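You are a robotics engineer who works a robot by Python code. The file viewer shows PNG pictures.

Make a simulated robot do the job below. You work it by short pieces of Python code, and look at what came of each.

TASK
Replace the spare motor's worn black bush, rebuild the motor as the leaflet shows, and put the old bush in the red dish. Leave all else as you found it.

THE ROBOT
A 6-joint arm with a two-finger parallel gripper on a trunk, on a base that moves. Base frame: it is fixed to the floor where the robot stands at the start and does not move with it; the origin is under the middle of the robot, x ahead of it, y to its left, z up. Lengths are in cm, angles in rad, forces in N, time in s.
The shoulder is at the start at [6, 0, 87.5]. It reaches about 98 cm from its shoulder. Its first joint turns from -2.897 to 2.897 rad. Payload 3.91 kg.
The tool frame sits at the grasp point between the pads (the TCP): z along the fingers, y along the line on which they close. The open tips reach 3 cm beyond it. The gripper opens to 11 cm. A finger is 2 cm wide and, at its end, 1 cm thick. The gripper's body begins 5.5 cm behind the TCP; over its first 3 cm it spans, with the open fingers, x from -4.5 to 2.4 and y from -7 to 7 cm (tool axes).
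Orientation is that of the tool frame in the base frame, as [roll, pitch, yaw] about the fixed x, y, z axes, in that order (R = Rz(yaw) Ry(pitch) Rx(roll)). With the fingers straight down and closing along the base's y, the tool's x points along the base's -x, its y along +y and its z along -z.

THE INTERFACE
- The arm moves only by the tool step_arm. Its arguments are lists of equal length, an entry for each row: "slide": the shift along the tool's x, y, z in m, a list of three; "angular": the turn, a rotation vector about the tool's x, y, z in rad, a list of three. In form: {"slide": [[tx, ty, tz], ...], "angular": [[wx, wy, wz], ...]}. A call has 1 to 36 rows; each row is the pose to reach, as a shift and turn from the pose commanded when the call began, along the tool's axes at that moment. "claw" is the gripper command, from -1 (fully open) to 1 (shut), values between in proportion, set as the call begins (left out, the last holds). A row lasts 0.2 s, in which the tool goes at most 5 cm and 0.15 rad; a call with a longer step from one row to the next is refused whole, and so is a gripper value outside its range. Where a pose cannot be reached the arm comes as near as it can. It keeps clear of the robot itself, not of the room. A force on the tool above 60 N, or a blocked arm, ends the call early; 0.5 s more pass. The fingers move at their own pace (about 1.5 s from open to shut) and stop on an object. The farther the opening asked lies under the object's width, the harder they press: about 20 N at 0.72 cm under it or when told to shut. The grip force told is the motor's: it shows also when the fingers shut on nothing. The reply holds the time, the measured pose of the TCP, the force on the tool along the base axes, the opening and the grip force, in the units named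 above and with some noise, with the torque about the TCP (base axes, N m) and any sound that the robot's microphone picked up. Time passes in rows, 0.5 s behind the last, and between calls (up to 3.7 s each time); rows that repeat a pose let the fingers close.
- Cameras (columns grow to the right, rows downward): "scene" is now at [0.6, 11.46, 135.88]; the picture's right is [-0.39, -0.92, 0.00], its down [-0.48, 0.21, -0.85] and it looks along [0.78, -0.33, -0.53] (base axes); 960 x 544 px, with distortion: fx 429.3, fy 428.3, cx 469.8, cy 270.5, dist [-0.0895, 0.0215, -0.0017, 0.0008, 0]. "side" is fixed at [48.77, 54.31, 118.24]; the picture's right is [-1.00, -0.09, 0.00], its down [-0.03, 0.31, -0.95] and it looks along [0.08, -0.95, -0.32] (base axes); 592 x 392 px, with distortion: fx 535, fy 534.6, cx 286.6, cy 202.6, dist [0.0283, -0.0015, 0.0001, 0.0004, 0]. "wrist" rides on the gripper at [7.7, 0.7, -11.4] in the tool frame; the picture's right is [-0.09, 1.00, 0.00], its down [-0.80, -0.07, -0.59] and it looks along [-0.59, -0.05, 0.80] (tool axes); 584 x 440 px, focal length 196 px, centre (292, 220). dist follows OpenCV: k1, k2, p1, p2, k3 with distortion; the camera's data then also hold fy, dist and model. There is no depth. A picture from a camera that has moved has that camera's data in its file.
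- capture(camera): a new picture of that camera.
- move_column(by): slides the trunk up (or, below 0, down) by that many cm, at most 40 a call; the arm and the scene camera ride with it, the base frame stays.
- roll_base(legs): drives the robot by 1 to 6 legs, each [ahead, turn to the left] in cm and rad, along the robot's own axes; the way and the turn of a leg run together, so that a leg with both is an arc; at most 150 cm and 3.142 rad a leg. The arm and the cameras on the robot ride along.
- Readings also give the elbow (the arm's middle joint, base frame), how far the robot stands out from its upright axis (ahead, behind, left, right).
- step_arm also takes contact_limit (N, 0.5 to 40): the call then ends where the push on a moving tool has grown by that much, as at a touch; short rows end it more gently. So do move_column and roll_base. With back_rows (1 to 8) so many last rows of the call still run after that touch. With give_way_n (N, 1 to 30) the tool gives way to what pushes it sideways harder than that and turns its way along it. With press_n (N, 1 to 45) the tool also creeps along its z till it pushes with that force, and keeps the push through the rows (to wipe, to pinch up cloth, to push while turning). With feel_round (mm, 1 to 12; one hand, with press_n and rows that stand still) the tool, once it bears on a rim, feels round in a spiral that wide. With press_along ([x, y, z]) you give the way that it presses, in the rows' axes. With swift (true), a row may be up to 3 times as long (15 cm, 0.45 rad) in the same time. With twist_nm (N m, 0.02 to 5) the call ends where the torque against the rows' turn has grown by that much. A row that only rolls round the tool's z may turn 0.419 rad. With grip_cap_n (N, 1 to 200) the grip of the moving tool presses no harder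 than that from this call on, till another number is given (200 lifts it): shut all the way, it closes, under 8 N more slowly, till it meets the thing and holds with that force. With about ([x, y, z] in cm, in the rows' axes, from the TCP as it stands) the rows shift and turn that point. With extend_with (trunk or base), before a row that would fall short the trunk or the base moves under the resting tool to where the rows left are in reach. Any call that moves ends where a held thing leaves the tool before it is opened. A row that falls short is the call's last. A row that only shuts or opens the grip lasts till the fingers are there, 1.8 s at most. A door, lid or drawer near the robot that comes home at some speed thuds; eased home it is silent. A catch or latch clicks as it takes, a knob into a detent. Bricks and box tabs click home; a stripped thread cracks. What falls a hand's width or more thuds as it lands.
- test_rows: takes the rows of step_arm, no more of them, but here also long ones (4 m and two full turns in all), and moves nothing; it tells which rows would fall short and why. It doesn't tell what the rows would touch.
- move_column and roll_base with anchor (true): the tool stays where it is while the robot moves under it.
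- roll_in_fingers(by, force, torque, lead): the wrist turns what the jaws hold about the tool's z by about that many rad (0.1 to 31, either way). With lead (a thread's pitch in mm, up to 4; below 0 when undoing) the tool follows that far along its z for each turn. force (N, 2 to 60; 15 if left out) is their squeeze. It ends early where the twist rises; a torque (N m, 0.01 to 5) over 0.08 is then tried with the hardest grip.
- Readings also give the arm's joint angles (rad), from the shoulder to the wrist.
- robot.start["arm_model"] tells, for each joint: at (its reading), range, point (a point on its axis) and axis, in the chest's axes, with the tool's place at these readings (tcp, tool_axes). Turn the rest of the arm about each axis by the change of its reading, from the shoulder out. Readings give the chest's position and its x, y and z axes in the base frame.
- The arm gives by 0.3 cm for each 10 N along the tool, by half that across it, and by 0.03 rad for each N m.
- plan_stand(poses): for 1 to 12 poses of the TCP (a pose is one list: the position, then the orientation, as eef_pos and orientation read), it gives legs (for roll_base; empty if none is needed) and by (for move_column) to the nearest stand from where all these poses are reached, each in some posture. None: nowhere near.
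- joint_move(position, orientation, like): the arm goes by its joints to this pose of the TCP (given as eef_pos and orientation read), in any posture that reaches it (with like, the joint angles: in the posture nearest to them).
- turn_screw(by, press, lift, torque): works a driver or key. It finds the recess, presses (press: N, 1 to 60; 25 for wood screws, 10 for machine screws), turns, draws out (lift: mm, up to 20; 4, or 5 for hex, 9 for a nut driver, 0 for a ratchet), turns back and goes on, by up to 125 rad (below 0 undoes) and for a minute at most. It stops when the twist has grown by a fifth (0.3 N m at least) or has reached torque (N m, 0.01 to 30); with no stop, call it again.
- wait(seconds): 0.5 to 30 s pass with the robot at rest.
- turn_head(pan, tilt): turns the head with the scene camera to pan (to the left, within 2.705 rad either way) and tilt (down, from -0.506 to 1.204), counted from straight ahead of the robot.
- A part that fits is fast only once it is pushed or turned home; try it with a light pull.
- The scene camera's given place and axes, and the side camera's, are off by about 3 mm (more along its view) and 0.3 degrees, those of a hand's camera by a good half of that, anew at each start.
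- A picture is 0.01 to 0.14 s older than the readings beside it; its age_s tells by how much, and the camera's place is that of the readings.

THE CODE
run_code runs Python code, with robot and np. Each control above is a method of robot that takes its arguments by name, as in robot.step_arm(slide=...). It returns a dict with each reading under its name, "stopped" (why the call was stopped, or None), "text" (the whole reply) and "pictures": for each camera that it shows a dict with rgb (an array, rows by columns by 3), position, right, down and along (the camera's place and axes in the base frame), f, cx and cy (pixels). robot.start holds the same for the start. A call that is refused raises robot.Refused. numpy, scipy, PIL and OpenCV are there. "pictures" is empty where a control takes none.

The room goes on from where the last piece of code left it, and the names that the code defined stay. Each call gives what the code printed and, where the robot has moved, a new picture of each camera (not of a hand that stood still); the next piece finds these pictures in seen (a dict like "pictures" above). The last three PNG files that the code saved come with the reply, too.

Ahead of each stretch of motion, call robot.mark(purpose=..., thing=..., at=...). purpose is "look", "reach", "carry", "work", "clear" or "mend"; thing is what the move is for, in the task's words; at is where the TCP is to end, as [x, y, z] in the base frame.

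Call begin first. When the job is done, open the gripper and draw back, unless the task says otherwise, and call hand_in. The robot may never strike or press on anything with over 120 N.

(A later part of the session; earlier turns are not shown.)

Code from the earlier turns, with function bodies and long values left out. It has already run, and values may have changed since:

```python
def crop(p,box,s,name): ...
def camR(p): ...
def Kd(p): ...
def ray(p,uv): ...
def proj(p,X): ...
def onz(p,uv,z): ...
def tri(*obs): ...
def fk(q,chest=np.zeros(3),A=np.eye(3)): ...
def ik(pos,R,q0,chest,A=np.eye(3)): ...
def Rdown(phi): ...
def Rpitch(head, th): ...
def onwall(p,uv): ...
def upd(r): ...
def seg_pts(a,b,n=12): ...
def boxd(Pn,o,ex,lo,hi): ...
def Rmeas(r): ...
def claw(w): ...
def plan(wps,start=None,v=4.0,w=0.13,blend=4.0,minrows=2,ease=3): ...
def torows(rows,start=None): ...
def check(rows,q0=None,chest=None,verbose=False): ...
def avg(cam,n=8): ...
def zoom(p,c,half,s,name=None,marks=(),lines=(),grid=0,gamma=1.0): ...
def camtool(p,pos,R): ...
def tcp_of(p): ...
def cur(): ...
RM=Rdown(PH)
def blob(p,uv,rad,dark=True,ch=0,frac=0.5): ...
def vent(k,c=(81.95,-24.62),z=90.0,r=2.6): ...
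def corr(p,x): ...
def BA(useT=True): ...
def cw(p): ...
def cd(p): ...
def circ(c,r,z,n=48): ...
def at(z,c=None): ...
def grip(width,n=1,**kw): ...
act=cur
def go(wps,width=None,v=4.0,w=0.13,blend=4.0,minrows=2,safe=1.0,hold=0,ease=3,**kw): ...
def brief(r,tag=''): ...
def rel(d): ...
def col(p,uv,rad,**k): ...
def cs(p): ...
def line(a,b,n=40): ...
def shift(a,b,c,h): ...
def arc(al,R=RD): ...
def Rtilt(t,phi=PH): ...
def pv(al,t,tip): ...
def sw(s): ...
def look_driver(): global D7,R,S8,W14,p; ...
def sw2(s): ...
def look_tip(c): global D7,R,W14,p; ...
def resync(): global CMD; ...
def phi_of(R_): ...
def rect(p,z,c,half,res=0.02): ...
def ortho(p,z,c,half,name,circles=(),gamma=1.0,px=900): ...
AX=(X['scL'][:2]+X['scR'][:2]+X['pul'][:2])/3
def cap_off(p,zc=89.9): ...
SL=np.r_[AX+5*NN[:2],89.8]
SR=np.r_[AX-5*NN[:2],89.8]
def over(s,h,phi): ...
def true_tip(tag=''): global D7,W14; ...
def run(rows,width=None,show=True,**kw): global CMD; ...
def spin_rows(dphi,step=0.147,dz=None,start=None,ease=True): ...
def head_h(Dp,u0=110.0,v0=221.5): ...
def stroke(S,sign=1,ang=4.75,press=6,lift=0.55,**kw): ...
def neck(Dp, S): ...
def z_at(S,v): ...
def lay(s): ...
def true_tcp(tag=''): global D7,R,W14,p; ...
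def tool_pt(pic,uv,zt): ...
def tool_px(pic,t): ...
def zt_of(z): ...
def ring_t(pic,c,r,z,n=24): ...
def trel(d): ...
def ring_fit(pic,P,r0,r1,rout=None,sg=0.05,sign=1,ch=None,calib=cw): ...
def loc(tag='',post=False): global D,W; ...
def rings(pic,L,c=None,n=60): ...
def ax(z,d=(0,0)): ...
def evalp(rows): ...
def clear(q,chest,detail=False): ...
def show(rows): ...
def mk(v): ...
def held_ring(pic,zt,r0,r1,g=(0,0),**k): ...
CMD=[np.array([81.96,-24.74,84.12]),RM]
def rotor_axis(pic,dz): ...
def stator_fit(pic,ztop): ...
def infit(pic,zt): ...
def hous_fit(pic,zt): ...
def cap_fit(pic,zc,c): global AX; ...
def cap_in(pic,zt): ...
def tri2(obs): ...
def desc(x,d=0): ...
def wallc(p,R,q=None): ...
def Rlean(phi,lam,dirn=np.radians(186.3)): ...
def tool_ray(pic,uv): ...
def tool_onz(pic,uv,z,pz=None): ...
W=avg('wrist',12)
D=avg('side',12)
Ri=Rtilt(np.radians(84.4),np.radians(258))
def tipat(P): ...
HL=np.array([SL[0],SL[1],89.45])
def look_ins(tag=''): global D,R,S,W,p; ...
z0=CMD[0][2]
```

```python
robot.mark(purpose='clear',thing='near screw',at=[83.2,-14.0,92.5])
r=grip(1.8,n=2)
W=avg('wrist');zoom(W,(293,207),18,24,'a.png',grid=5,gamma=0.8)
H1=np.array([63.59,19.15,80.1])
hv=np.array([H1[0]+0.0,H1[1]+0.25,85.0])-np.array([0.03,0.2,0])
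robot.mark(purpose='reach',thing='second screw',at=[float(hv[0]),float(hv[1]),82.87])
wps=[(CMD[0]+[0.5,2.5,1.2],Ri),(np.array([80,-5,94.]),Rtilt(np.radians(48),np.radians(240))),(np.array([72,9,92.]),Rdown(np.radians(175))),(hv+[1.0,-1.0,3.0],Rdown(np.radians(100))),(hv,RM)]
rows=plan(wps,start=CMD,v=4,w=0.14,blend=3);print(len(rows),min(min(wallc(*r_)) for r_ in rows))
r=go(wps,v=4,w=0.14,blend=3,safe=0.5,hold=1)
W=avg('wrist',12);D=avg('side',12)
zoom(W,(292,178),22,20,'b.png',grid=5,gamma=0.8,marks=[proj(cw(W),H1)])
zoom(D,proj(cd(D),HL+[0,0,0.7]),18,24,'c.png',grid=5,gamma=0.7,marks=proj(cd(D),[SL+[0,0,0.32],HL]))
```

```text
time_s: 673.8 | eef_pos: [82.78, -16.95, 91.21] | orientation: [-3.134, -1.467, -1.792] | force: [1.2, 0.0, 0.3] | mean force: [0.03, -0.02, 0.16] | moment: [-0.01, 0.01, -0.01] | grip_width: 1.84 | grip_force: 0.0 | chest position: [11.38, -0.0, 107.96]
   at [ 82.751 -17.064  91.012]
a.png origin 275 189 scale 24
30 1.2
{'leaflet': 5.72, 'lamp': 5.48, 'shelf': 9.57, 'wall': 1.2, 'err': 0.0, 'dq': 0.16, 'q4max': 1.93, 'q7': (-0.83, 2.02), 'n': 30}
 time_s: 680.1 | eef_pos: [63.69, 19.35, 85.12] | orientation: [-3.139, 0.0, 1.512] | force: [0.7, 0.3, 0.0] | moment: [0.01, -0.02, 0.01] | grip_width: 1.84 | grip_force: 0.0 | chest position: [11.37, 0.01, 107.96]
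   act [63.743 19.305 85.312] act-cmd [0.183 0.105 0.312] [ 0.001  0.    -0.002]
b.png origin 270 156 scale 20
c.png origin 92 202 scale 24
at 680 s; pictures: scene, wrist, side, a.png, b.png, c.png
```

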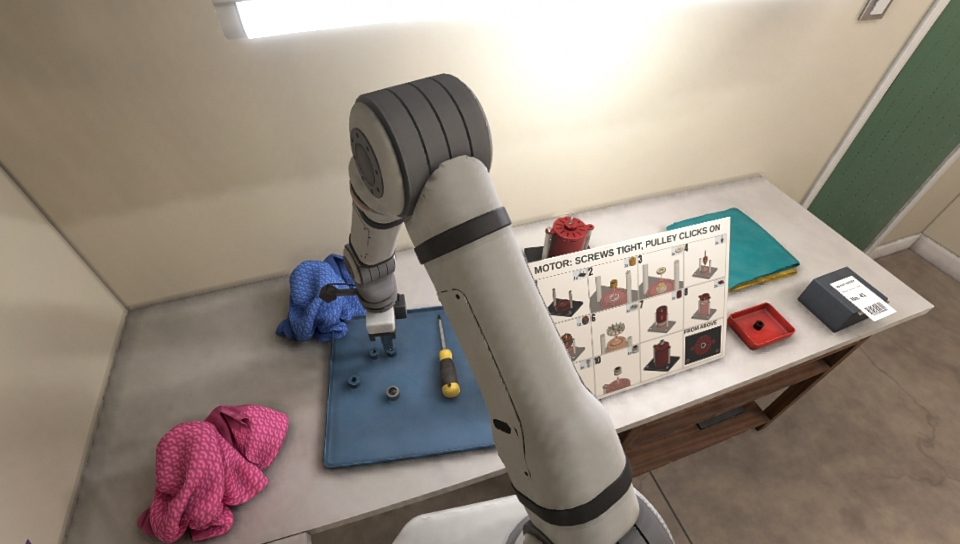

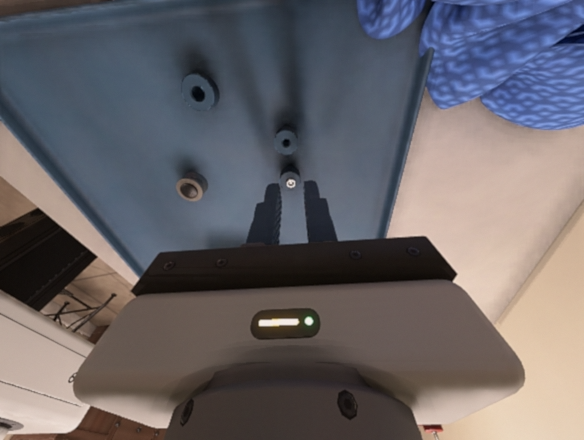

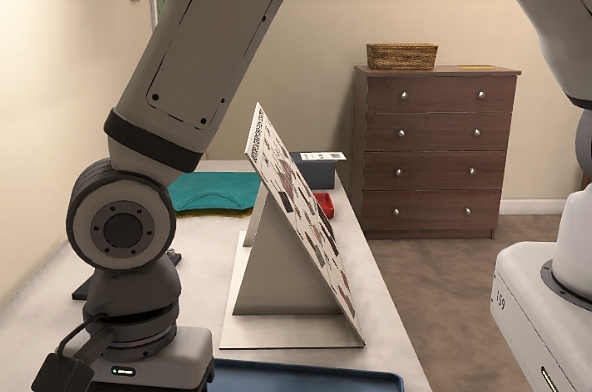

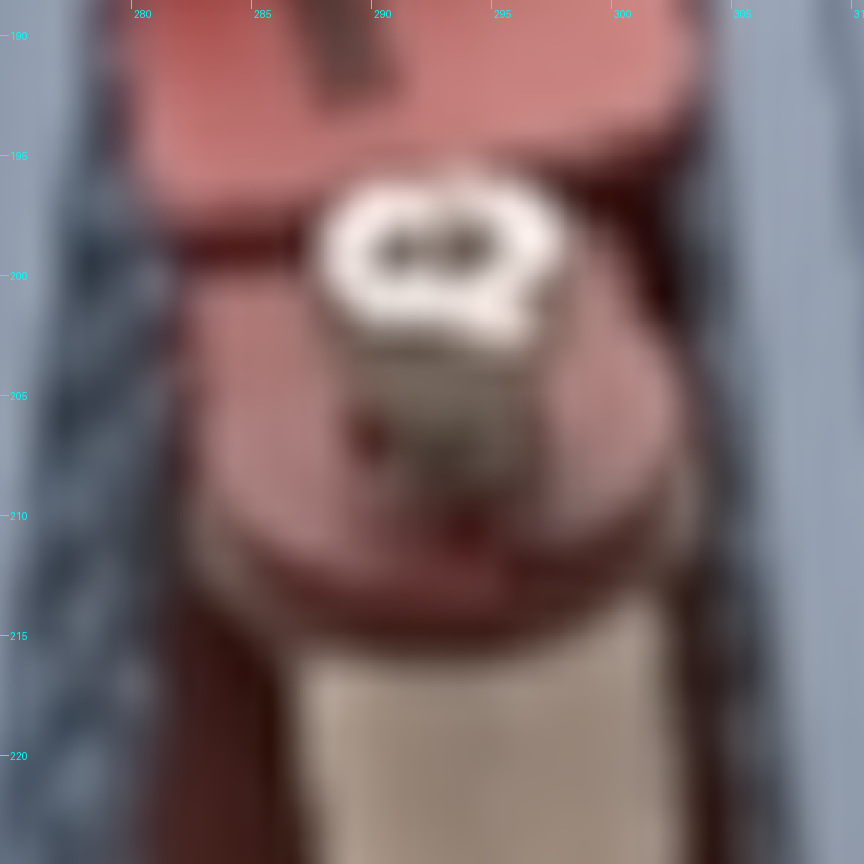

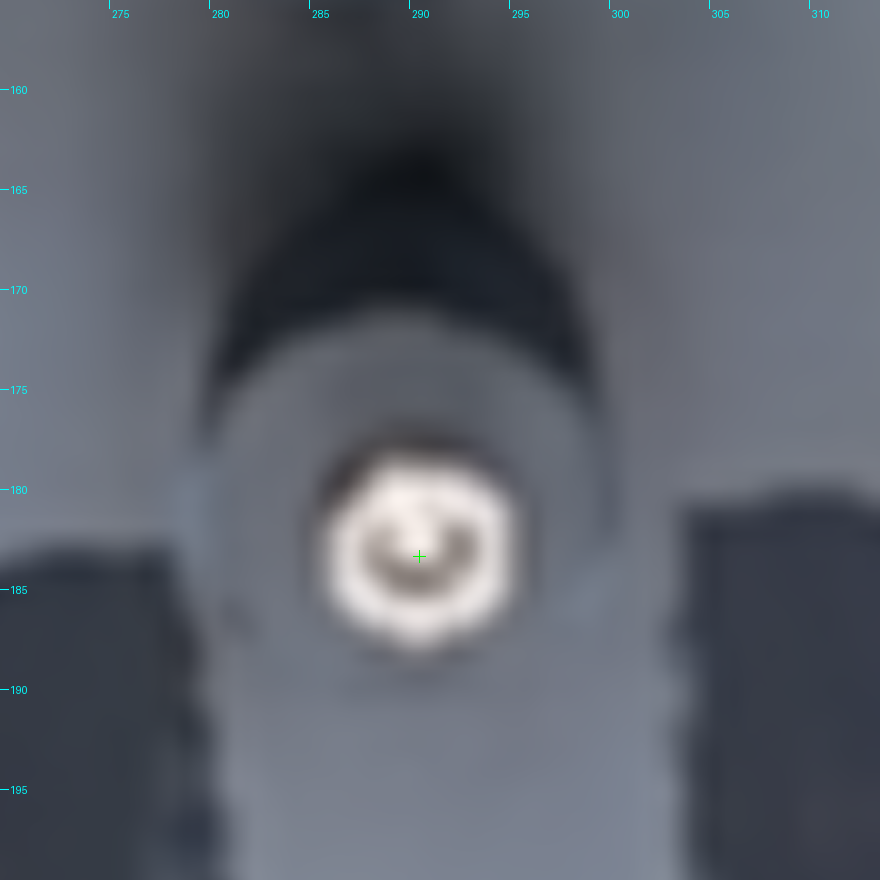

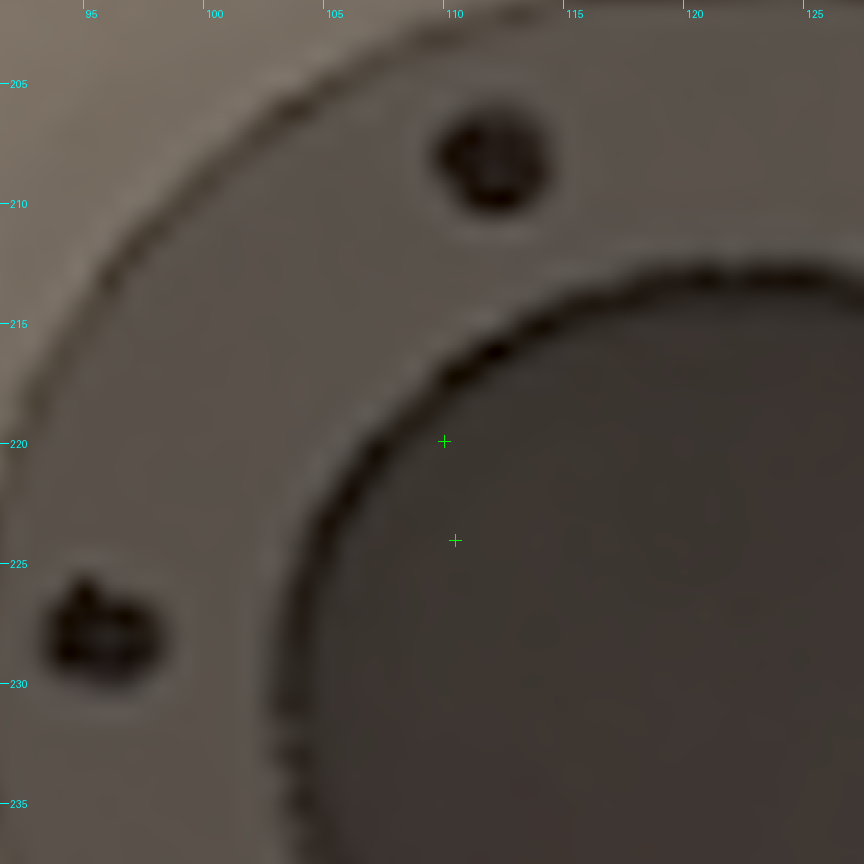

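```python
h=tool_onz(W,(290.5,183.2),80.18,85.05);print(h)
d=np.array([h[0]-0.3,h[1],0])
p1=trel(d+[0,0,1.0])[0];p2=trel(d+[0,0,1.7])[0];p3=trel(d+[0,0,2.45])[0]
rows=plan([(p1,RM),(p2,RM)],start=CMD,v=0.5,ease=1)+plan([(p3,RM)],start=(p2,RM),v=0.12,ease=1)
r=run(rows,width=1.4,contact_limit=3.0)
W=avg('wrist',12);S=avg('scene',12);p,R=act()
zoom(W,(292,192),18,24,'a.png',grid=5,gamma=0.7,marks=[tool_px(W,v) for v in [(0.3,0,2.7),(0.3,0,3.0)]])
zoom(S,(390,346),15,26,'c.png',grid=5,gamma=0.7)
```

```text
[ 0.012 -0.122  4.87 ]
 time_s: 682.9 | eef_pos: [63.51, 19.24, 82.9] | orientation: [-3.139, -0.002, 1.512] | force: [-0.1, 0.0, -0.2] | moment: [-0.01, 0.03, -0.02] | grip_width: 1.4 | grip_force: 0.1 | chest position: [11.36, -0.0, 107.96]
   act [63.495 19.08  82.831] act-cmd [0.072 0.161 0.281] [ 0.002  0.002 -0.002]
a.png origin 274 174 scale 24
c.png origin 375 331 scale 26
at 683 s; pictures: scene, wrist, side, a.png, c.png
```

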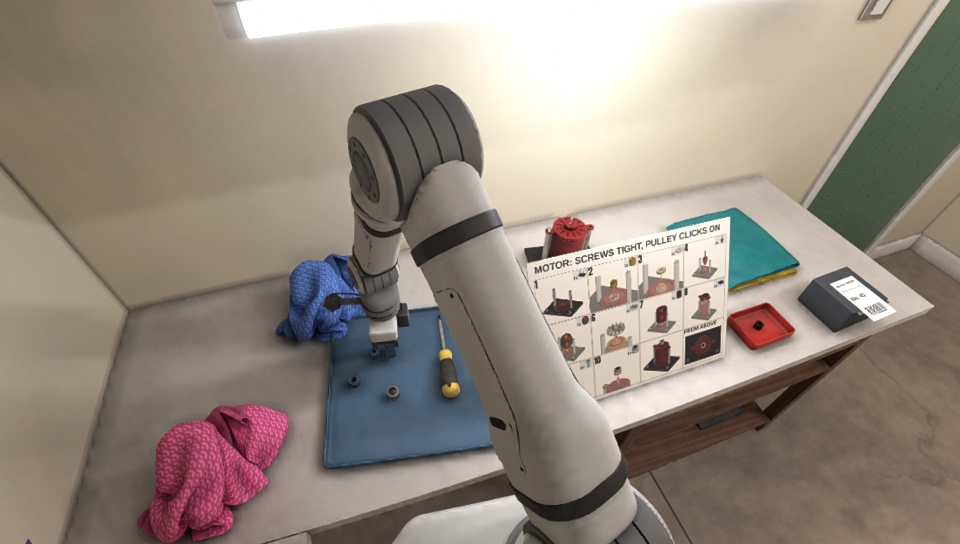

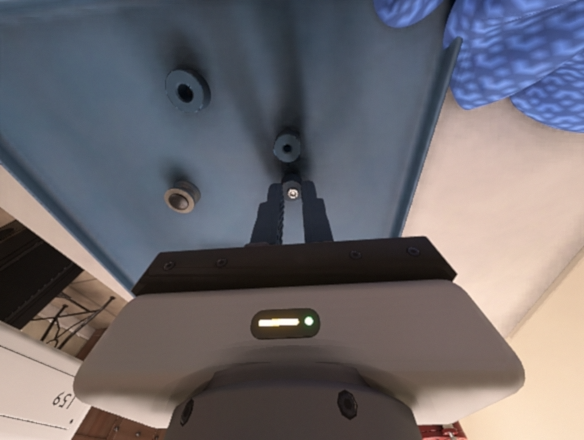

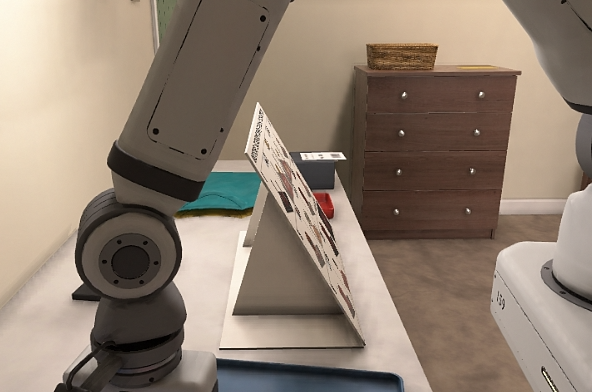

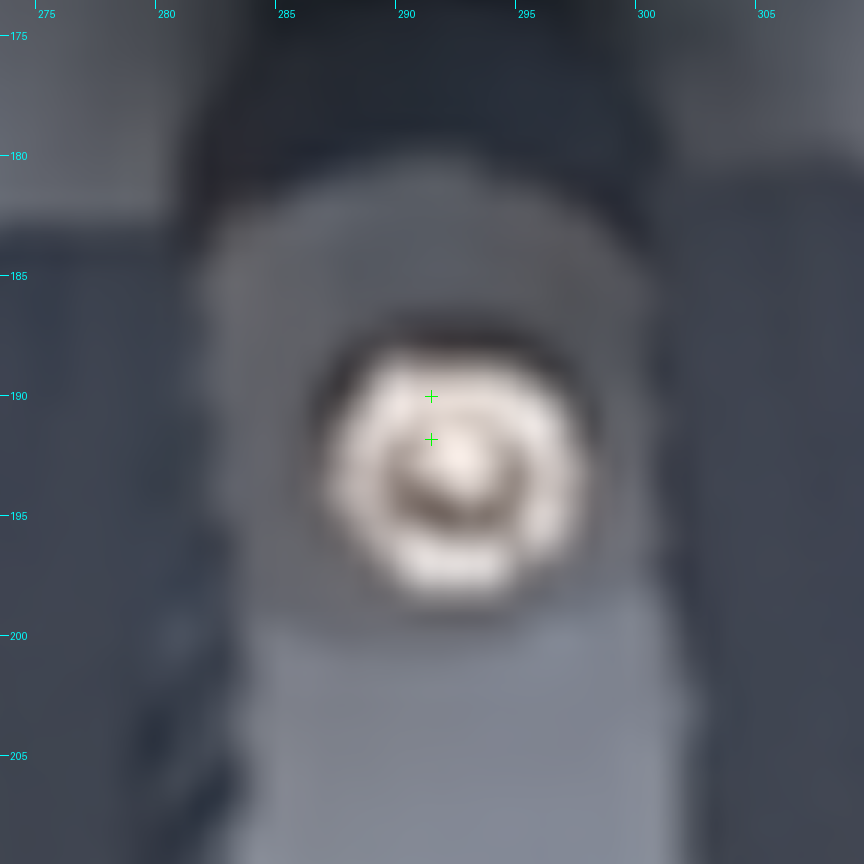

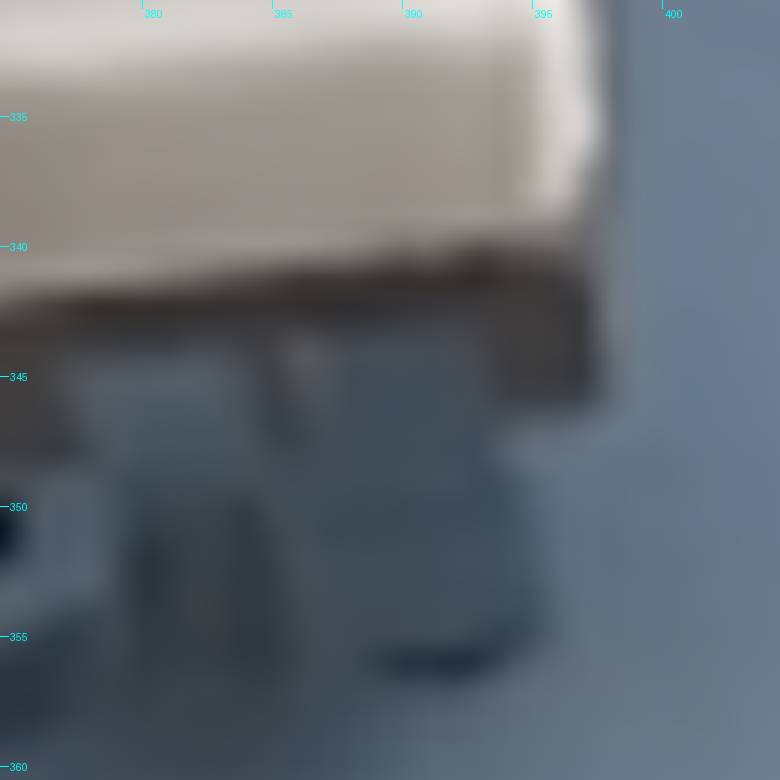

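```python
print(CMD[0])
r=go([trel([-0.08,0.05,0.5])],v=0.09,ease=1,hold=1,contact_limit=3.0)
W=avg('wrist',12);p,R=act()
zoom(W,(292,192),18,24,'a.png',grid=5,gamma=0.7,marks=[tool_px(W,v) for v in [(0.3,0,2.7),(0.3,0,3.0)]])
```

```text
[63.423 18.919 82.55 ]
{'leaflet': 18.02, 'lamp': 6.53, 'shelf': 10.42, 'wall': 21.43, 'err': 0.0, 'dq': 0.0, 'q4max': 1.93, 'q7': (2.01, 2.01), 'n': 7}
 time_s: 683.8 | eef_pos: [63.52, 19.24, 82.9] | orientation: [-3.139, -0.002, 1.512] | force: [0.2, -0.1, 0.9] | moment: [0.02, -0.02, 0.01] | grip_width: 1.4 | grip_force: 0.0 | chest position: [11.36, -0.0, 107.96] | stopped in row 2: the force on the tool changed by as much as was asked; the commanded pose now lies on the row's line, as far along as the tool got
   act [63.503 19.077 82.833] act-cmd [0.035 0.24  0.783] [ 0.001  0.002 -0.002]
   cmd on line [63.423 18.919 82.55 ]
a.png origin 274 174 scale 24
at 684 s; pictures: scene, wrist, side, a.png
```

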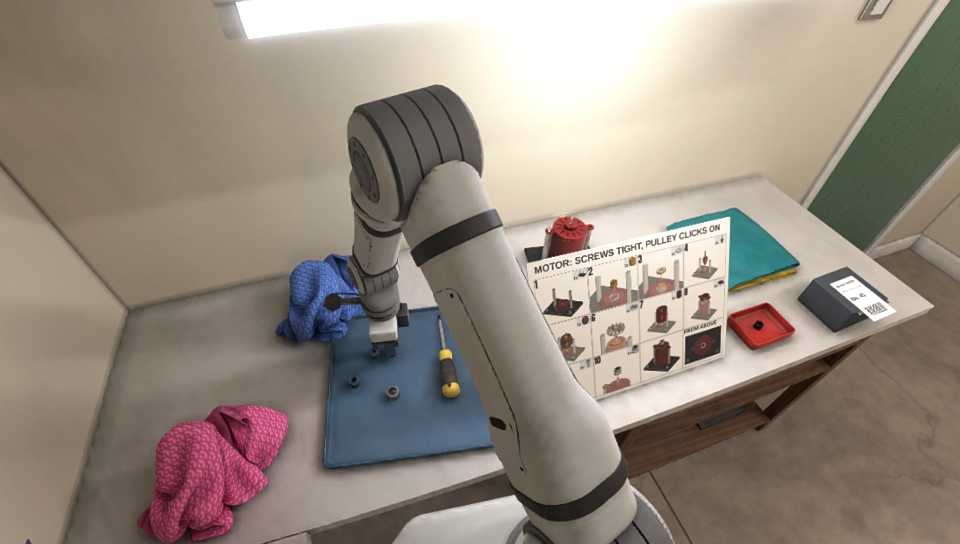

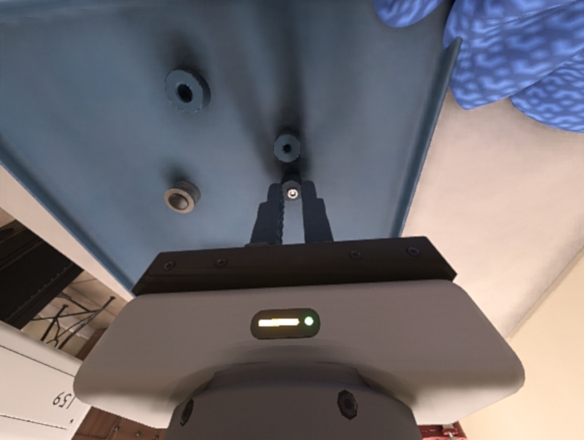

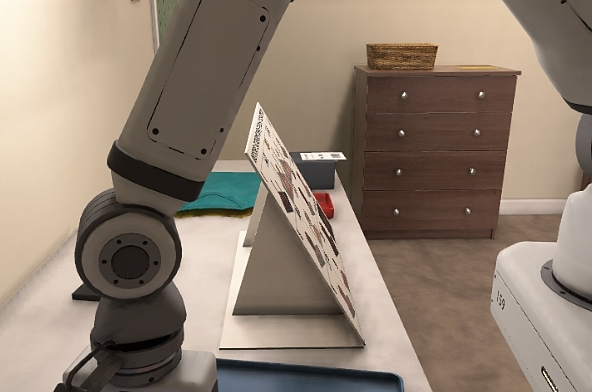

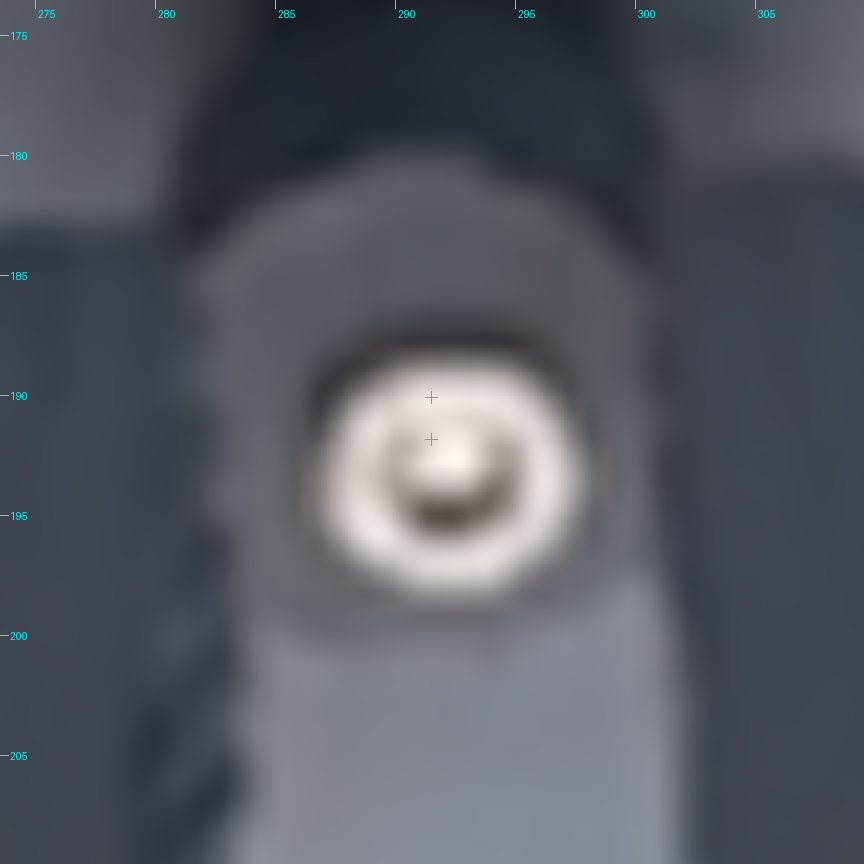

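```python
t1=trel([0,0.03,0.10])
r=run([t1]*6,width=0,grip_cap_n=12)
W=avg('wrist',12);p,R=act()
zoom(W,(292,192),18,24,'a.png',grid=5,gamma=0.7,marks=[tool_px(W,v) for v in [(0.3,0,2.7),(0.3,0,3.0)]])
```

```text
time_s: 685.1 | eef_pos: [63.66, 19.03, 82.89] | orientation: [-3.141, -0.002, 1.512] | force: [-0.6, 0.9, 3.3] | mean force: [-0.46, 1.08, 3.73] | moment: [0.03, 0.04, -0.01] | grip_width: 0.81 | grip_force: 12.2 | chest position: [11.34, -0.0, 107.96]
   act [63.551 19.016 82.87 ] act-cmd [0.098 0.099 0.42 ] [ 0.004  0.    -0.002]
a.png origin 274 174 scale 24
at 685 s; pictures: scene, wrist, side, a.png
```

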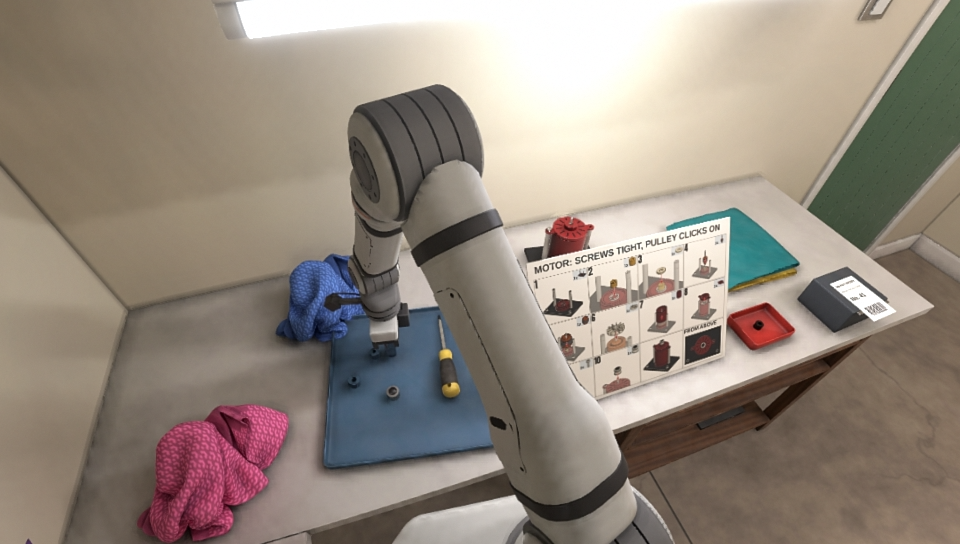

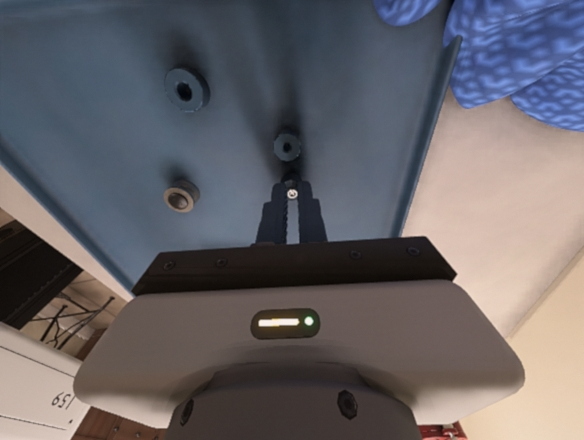

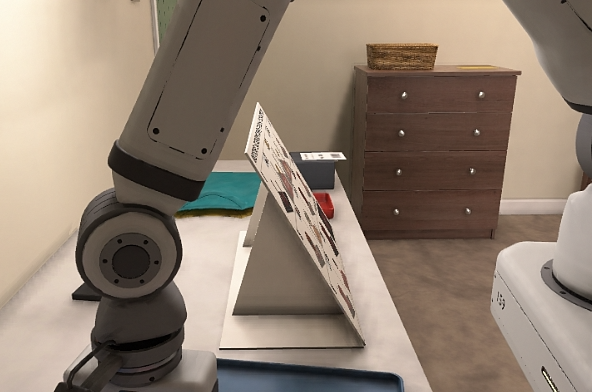

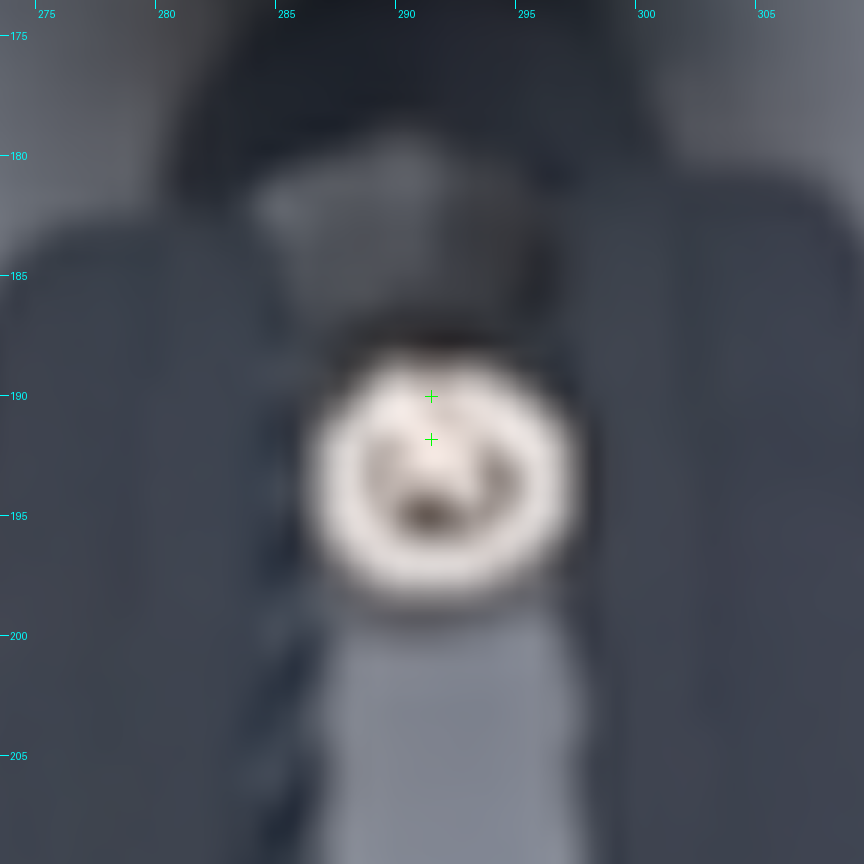

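```python
robot.mark(purpose='carry',thing='far screw',at=[81.7,-29.8,92.85])
Wg=W
p1=rel([0.03,-0.03,2.1])[0]
rows=plan([(p1,RM)],start=CMD,v=0.4,ease=1)+plan([(p1+[0,0,1.0],RM),(np.array([66.5,14,87.5]),RM)],start=(p1,RM),v=1.6,blend=1,ease=2)
r=run(rows+[rows[-1]])
W=avg('wrist',12);D=avg('side',12);p,R=act()
zoom(W,(292,188),18,24,'a.png',grid=5,gamma=0.7,marks=[tool_px(W,v) for v in [(0.17,0,2.7),(0.17,0,4.3)]])
```

```text
time_s: 688.3 | eef_pos: [66.74, 14.2, 87.68] | orientation: [-3.141, -0.002, 1.512] | force: [-0.1, 0.5, 0.9] | moment: [0.02, -0.02, -0.04] | grip_width: 0.81 | grip_force: 13.0 | chest position: [11.38, -0.01, 107.96]
   act [66.718 14.09  87.744] act-cmd [0.218 0.09  0.244] [ 0.003 -0.001 -0.002]
a.png origin 274 170 scale 24
at 688 s; pictures: scene, wrist, side, a.png
```

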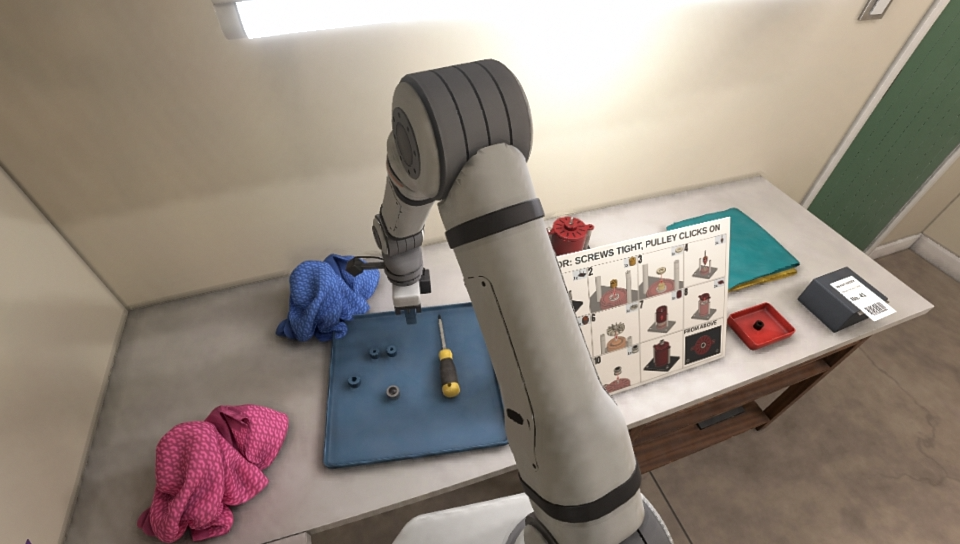

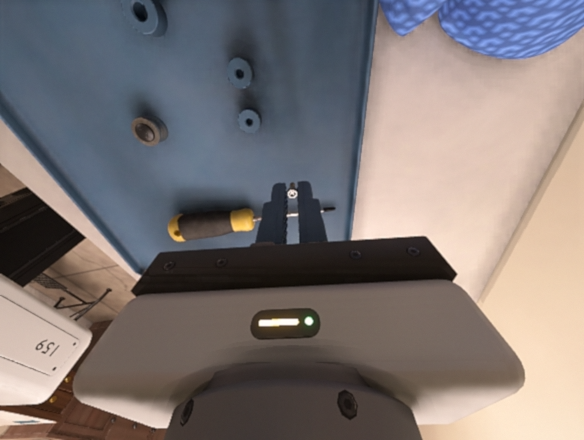

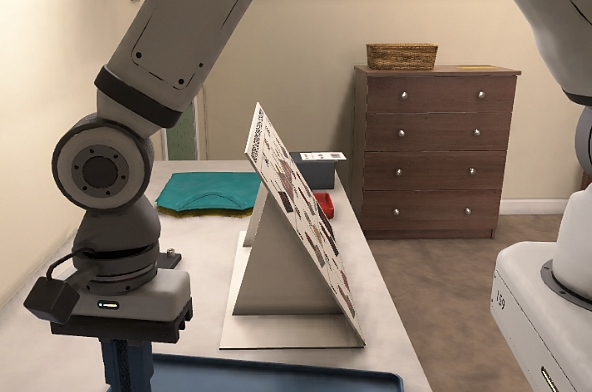

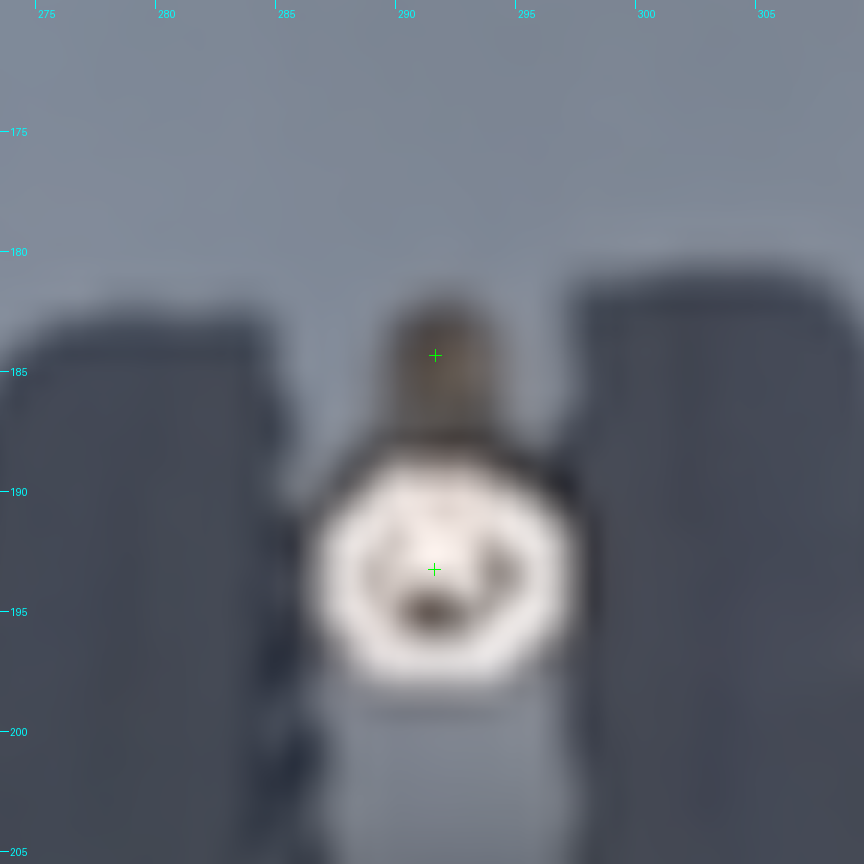

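```python
TIP=np.array([0.17,0.02,4.3]);HR=np.array([SR[0],SR[1],89.45])
tg=HR+[0,0,1.0]-RM@TIP-np.array([0.05,0.22,0]);print(tg)
wps=[(np.array([74,2,91.0]),RM),(np.array([80.5,-14,98.2]),RM),(np.array([tg[0],-26.5,98.3]),RM),(np.array([tg[0],tg[1],97.6]),RM),(tg,RM)]
rows=plan(wps,start=CMD,v=2.2,blend=2.5,ease=4);print(len(rows),[r_[0].round(1) for r_ in rows[-9:]])
r=go(wps,v=2.2,blend=2.5,ease=4,hold=1)
def look_ins2(Hh):
    global W,D,p,R
    t=loc();p,R=act();tp=t+R@TIP;print('tip true',tp,'off',tp-Hh)
    zoom(W,(292,184),18,24,'a.png',grid=5,gamma=0.8,marks=[tool_px(W,TIP),proj(cw(W),Hh+(p-t)*[1,1,0])])
    zoom(D,proj(cd(D),at(90.5)),(30,24),15,'b.png',grid=5,gamma=0.7,marks=proj(cd(D),[tp,Hh,SL+[0,0,0.32]]))
look_ins2(HR);print(cap_fit(W,89.9,AX))
```

```text
[ 81.657 -29.987  94.75 ]
27 [array([ 81. , -18.9,  98.2]), array([ 81.2, -21.1,  98.3]), array([ 81.4, -23.3,  98.3]), array([ 81.6, -25.4,  98.3]), array([ 81.7, -27.6,  98.1]), array([ 81.7, -29.5,  97.5]), array([ 81.7, -30. ,  96.3]), array([ 81.7, -30. ,  95.2]), array([ 81.7, -30. ,  94.8])]
{'leaflet': 8.72, 'lamp': 6.36, 'shelf': 9.62, 'wall': 8.16, 'err': 0.0, 'dq': 0.06, 'q4max': 1.89, 'q7': (1.19, 1.89), 'n': 27}
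 time_s: 694.0 | eef_pos: [81.86, -30.02, 94.63] | orientation: [-3.141, -0.002, 1.512] | force: [-0.8, 0.0, -0.3] | moment: [0.02, 0.0, 0.01] | grip_width: 0.81 | grip_force: 12.6 | chest position: [11.38, -0.01, 107.96]
   act [ 81.746 -29.905  94.669] act-cmd [ 0.09   0.082 -0.081] [ 0.003  0.001 -0.003]
 tcp [ 81.85  -30.007  94.669] off [-0.103  0.102] 0.96 cmd [ 81.657 -29.987  94.75 ]
tip true [ 81.877 -29.826  90.37 ] off [ 0.141 -0.228  0.92 ]
a.png origin 274 166 scale 24
b.png origin 94 183 scale 15
(array([ 81.965, -24.592]), np.float64(0.0011162314409359634), np.float64(-0.404))
at 694 s; pictures: scene, wrist, side, a.png, b.png
```

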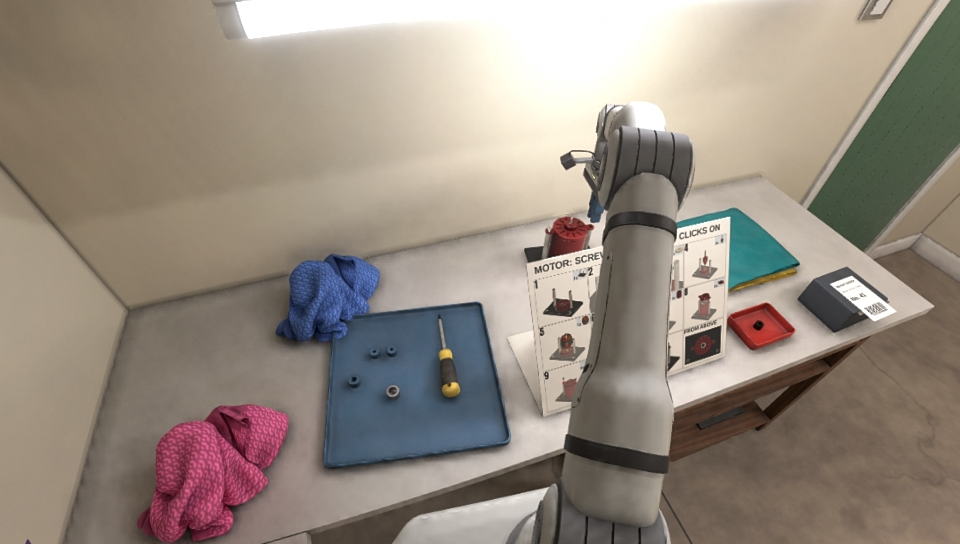

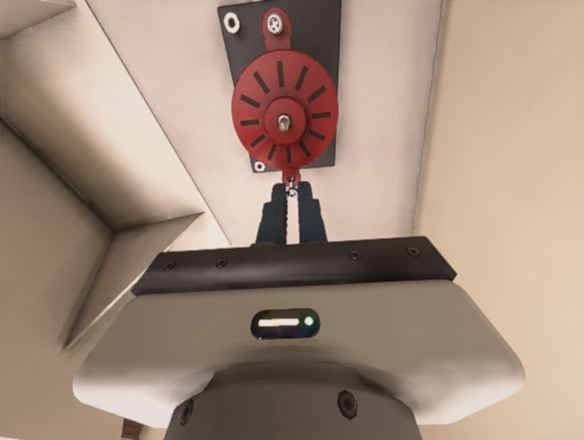

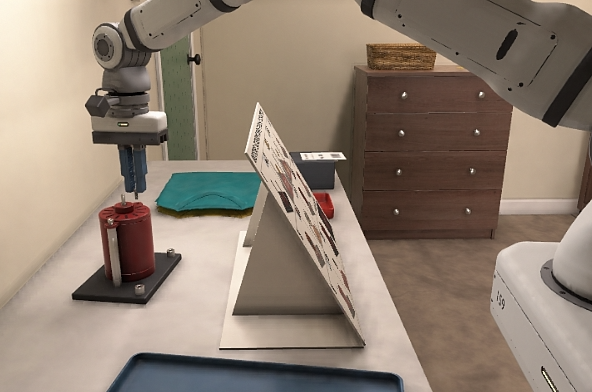

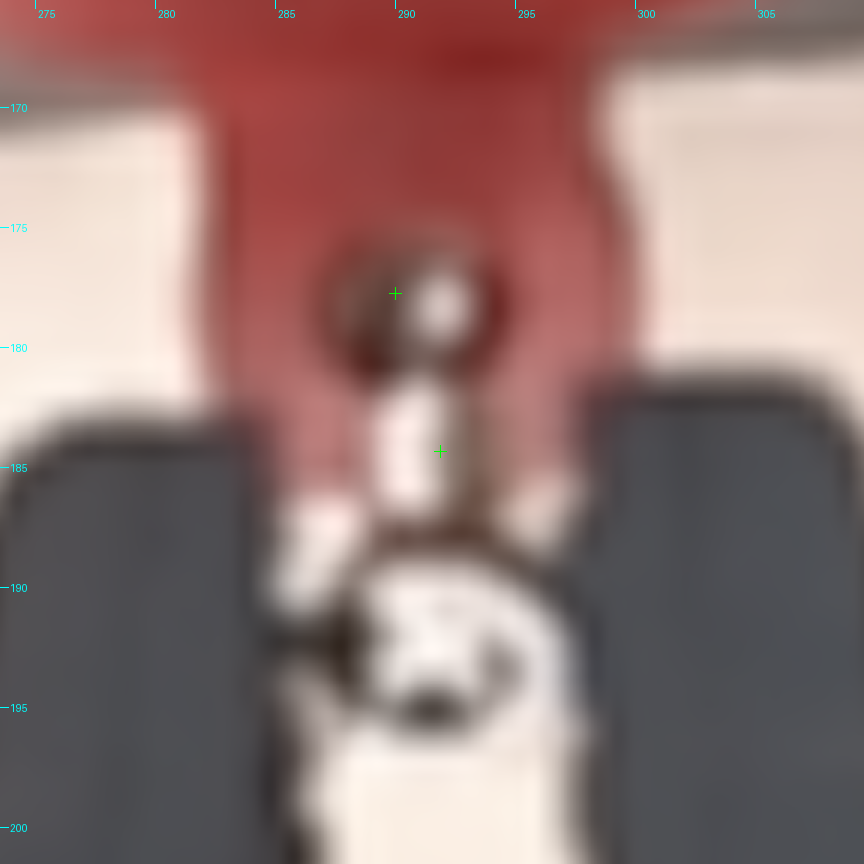

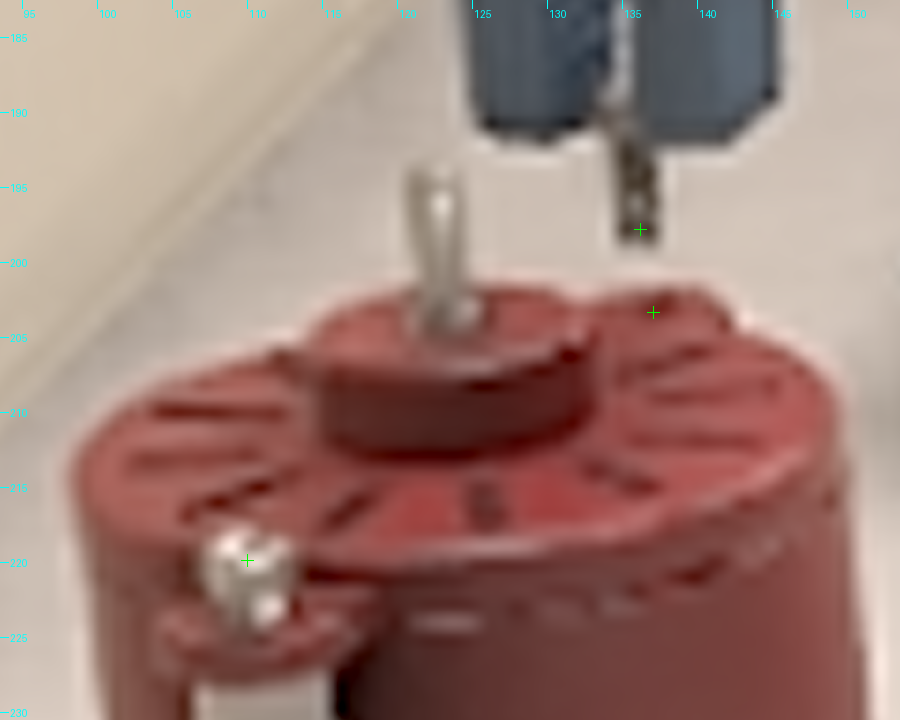

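```python
r=go([rel([-0.11,0.18,-0.3]),rel([-0.11,0.18,-0.66])],v=0.22,ease=1,hold=1,contact_limit=2.5)
look_ins2(HR)
```

```text
{'leaflet': 11.39, 'lamp': 10.85, 'shelf': 16.07, 'wall': 8.74, 'err': 0.0, 'dq': 0.01, 'q4max': 1.01, 'q7': (1.19, 1.19), 'n': 5}
 time_s: 695.4 | eef_pos: [81.66, -29.8, 94.0] | orientation: [-3.141, -0.002, 1.512] | force: [0.0, -0.6, -0.5] | moment: [-0.02, 0.02, 0.03] | grip_width: 0.81 | grip_force: 11.9 | chest position: [11.38, -0.0, 107.96]
   act [ 81.725 -29.753  93.986] act-cmd [ 0.178  0.054 -0.104] [ 0.002  0.001 -0.003]
 tcp [ 81.723 -29.791  93.986] off [0.002 0.038] 0.952 cmd [ 81.547 -29.807  94.09 ]
tip true [ 81.747 -29.614  89.686] off [ 0.012 -0.016  0.236]
a.png origin 274 166 scale 24
b.png origin 94 183 scale 15
at 695 s; pictures: scene, wrist, side, a.png, b.png
```

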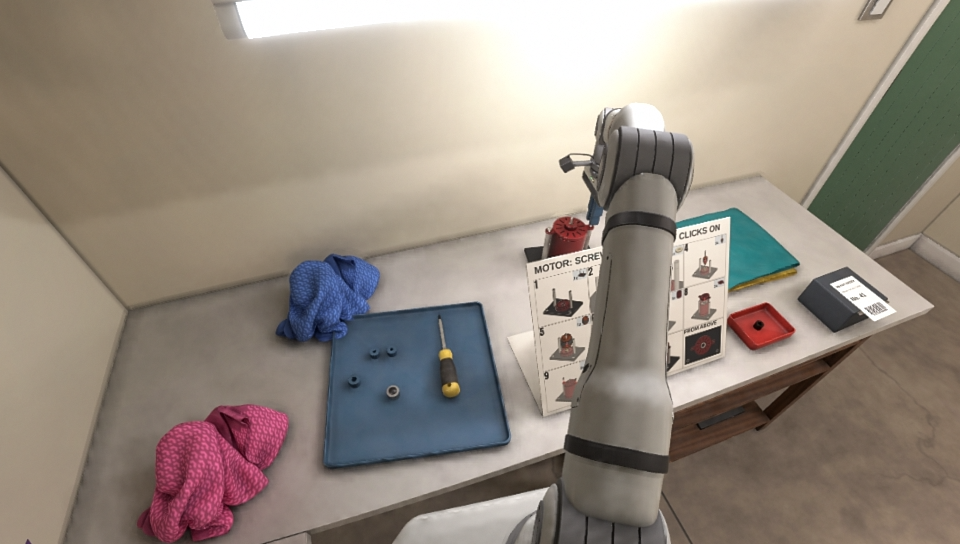

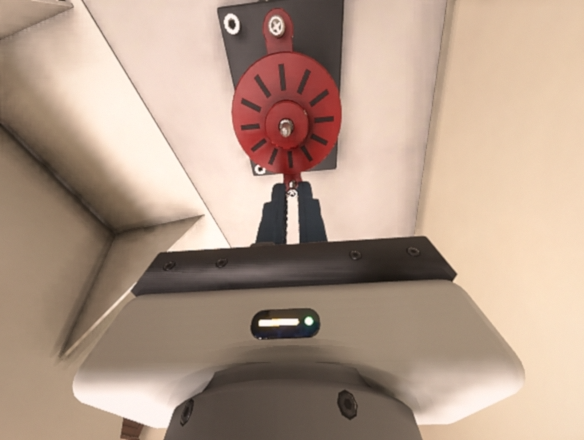

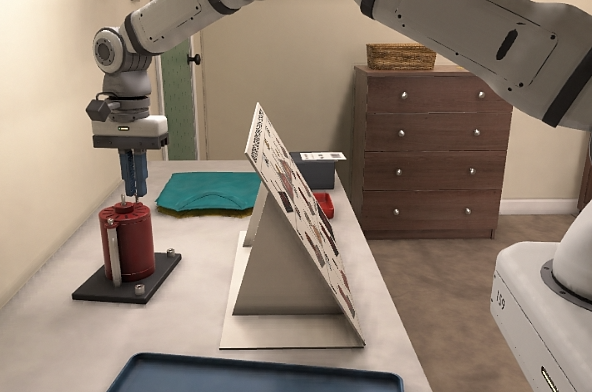

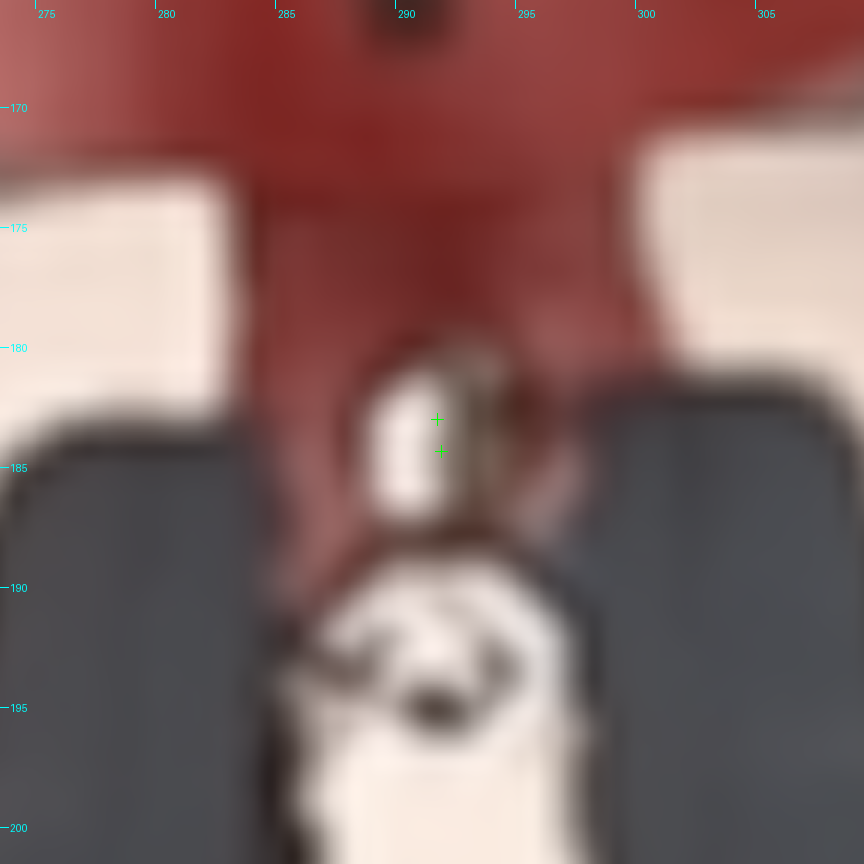

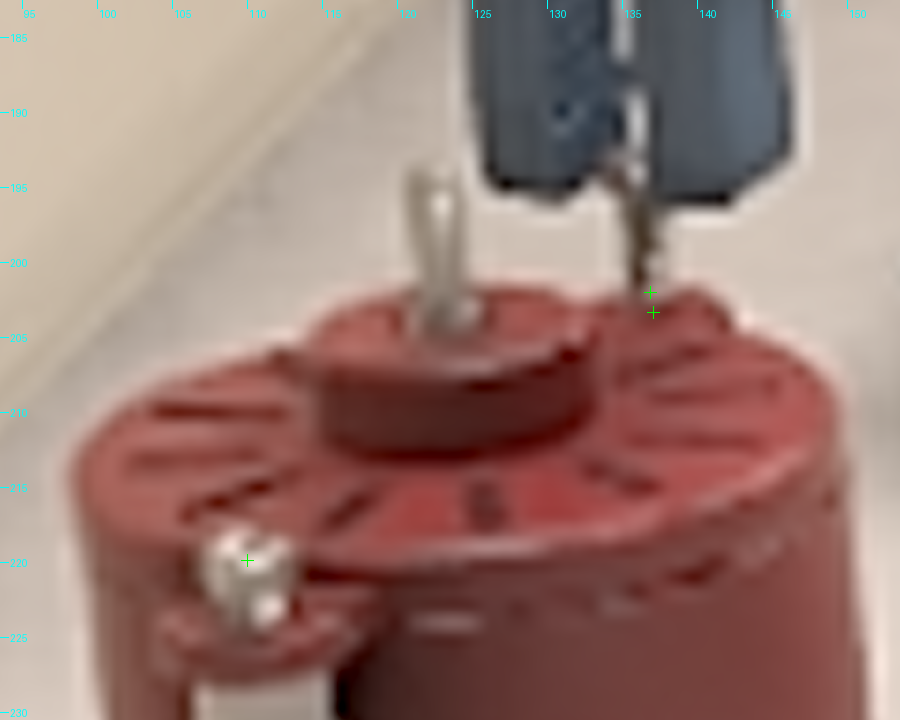

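```python
r=go([rel([0.02,-0.01,-1.25])],v=0.13,ease=1,hold=1,contact_limit=3.5)
look_ins2(HR)
```

```text
{'leaflet': 10.91, 'lamp': 10.92, 'shelf': 16.16, 'wall': 8.79, 'err': 0.0, 'dq': 0.0, 'q4max': 1.01, 'q7': (1.19, 1.19), 'n': 11}
 time_s: 697.9 | eef_pos: [81.56, -29.65, 93.46] | orientation: [3.141, -0.003, 1.513] | force: [0.4, -0.5, 0.5] | moment: [-0.01, 0.0, 0.01] | grip_width: 0.81 | grip_force: 12.2 | chest position: [11.36, 0.01, 107.97] | stopped in row 10: the force on the tool changed by as much as was asked; the commanded pose now lies on the row's line, as far along as the tool got
   act [ 81.633 -29.614  93.46 ] act-cmd [0.066 0.203 0.62 ] [ 0.002 -0.003 -0.002]
   cmd on line [ 81.557 -29.812  93.462]
 tcp [ 81.766 -29.769  93.46 ] off [-0.133  0.155] 0.955 cmd [ 81.557 -29.812  93.462]
tip true [ 81.809 -29.591  89.161] off [ 0.073  0.007 -0.289]
a.png origin 274 166 scale 24
b.png origin 94 183 scale 15
at 698 s; pictures: scene, wrist, side, a.png, b.png
```

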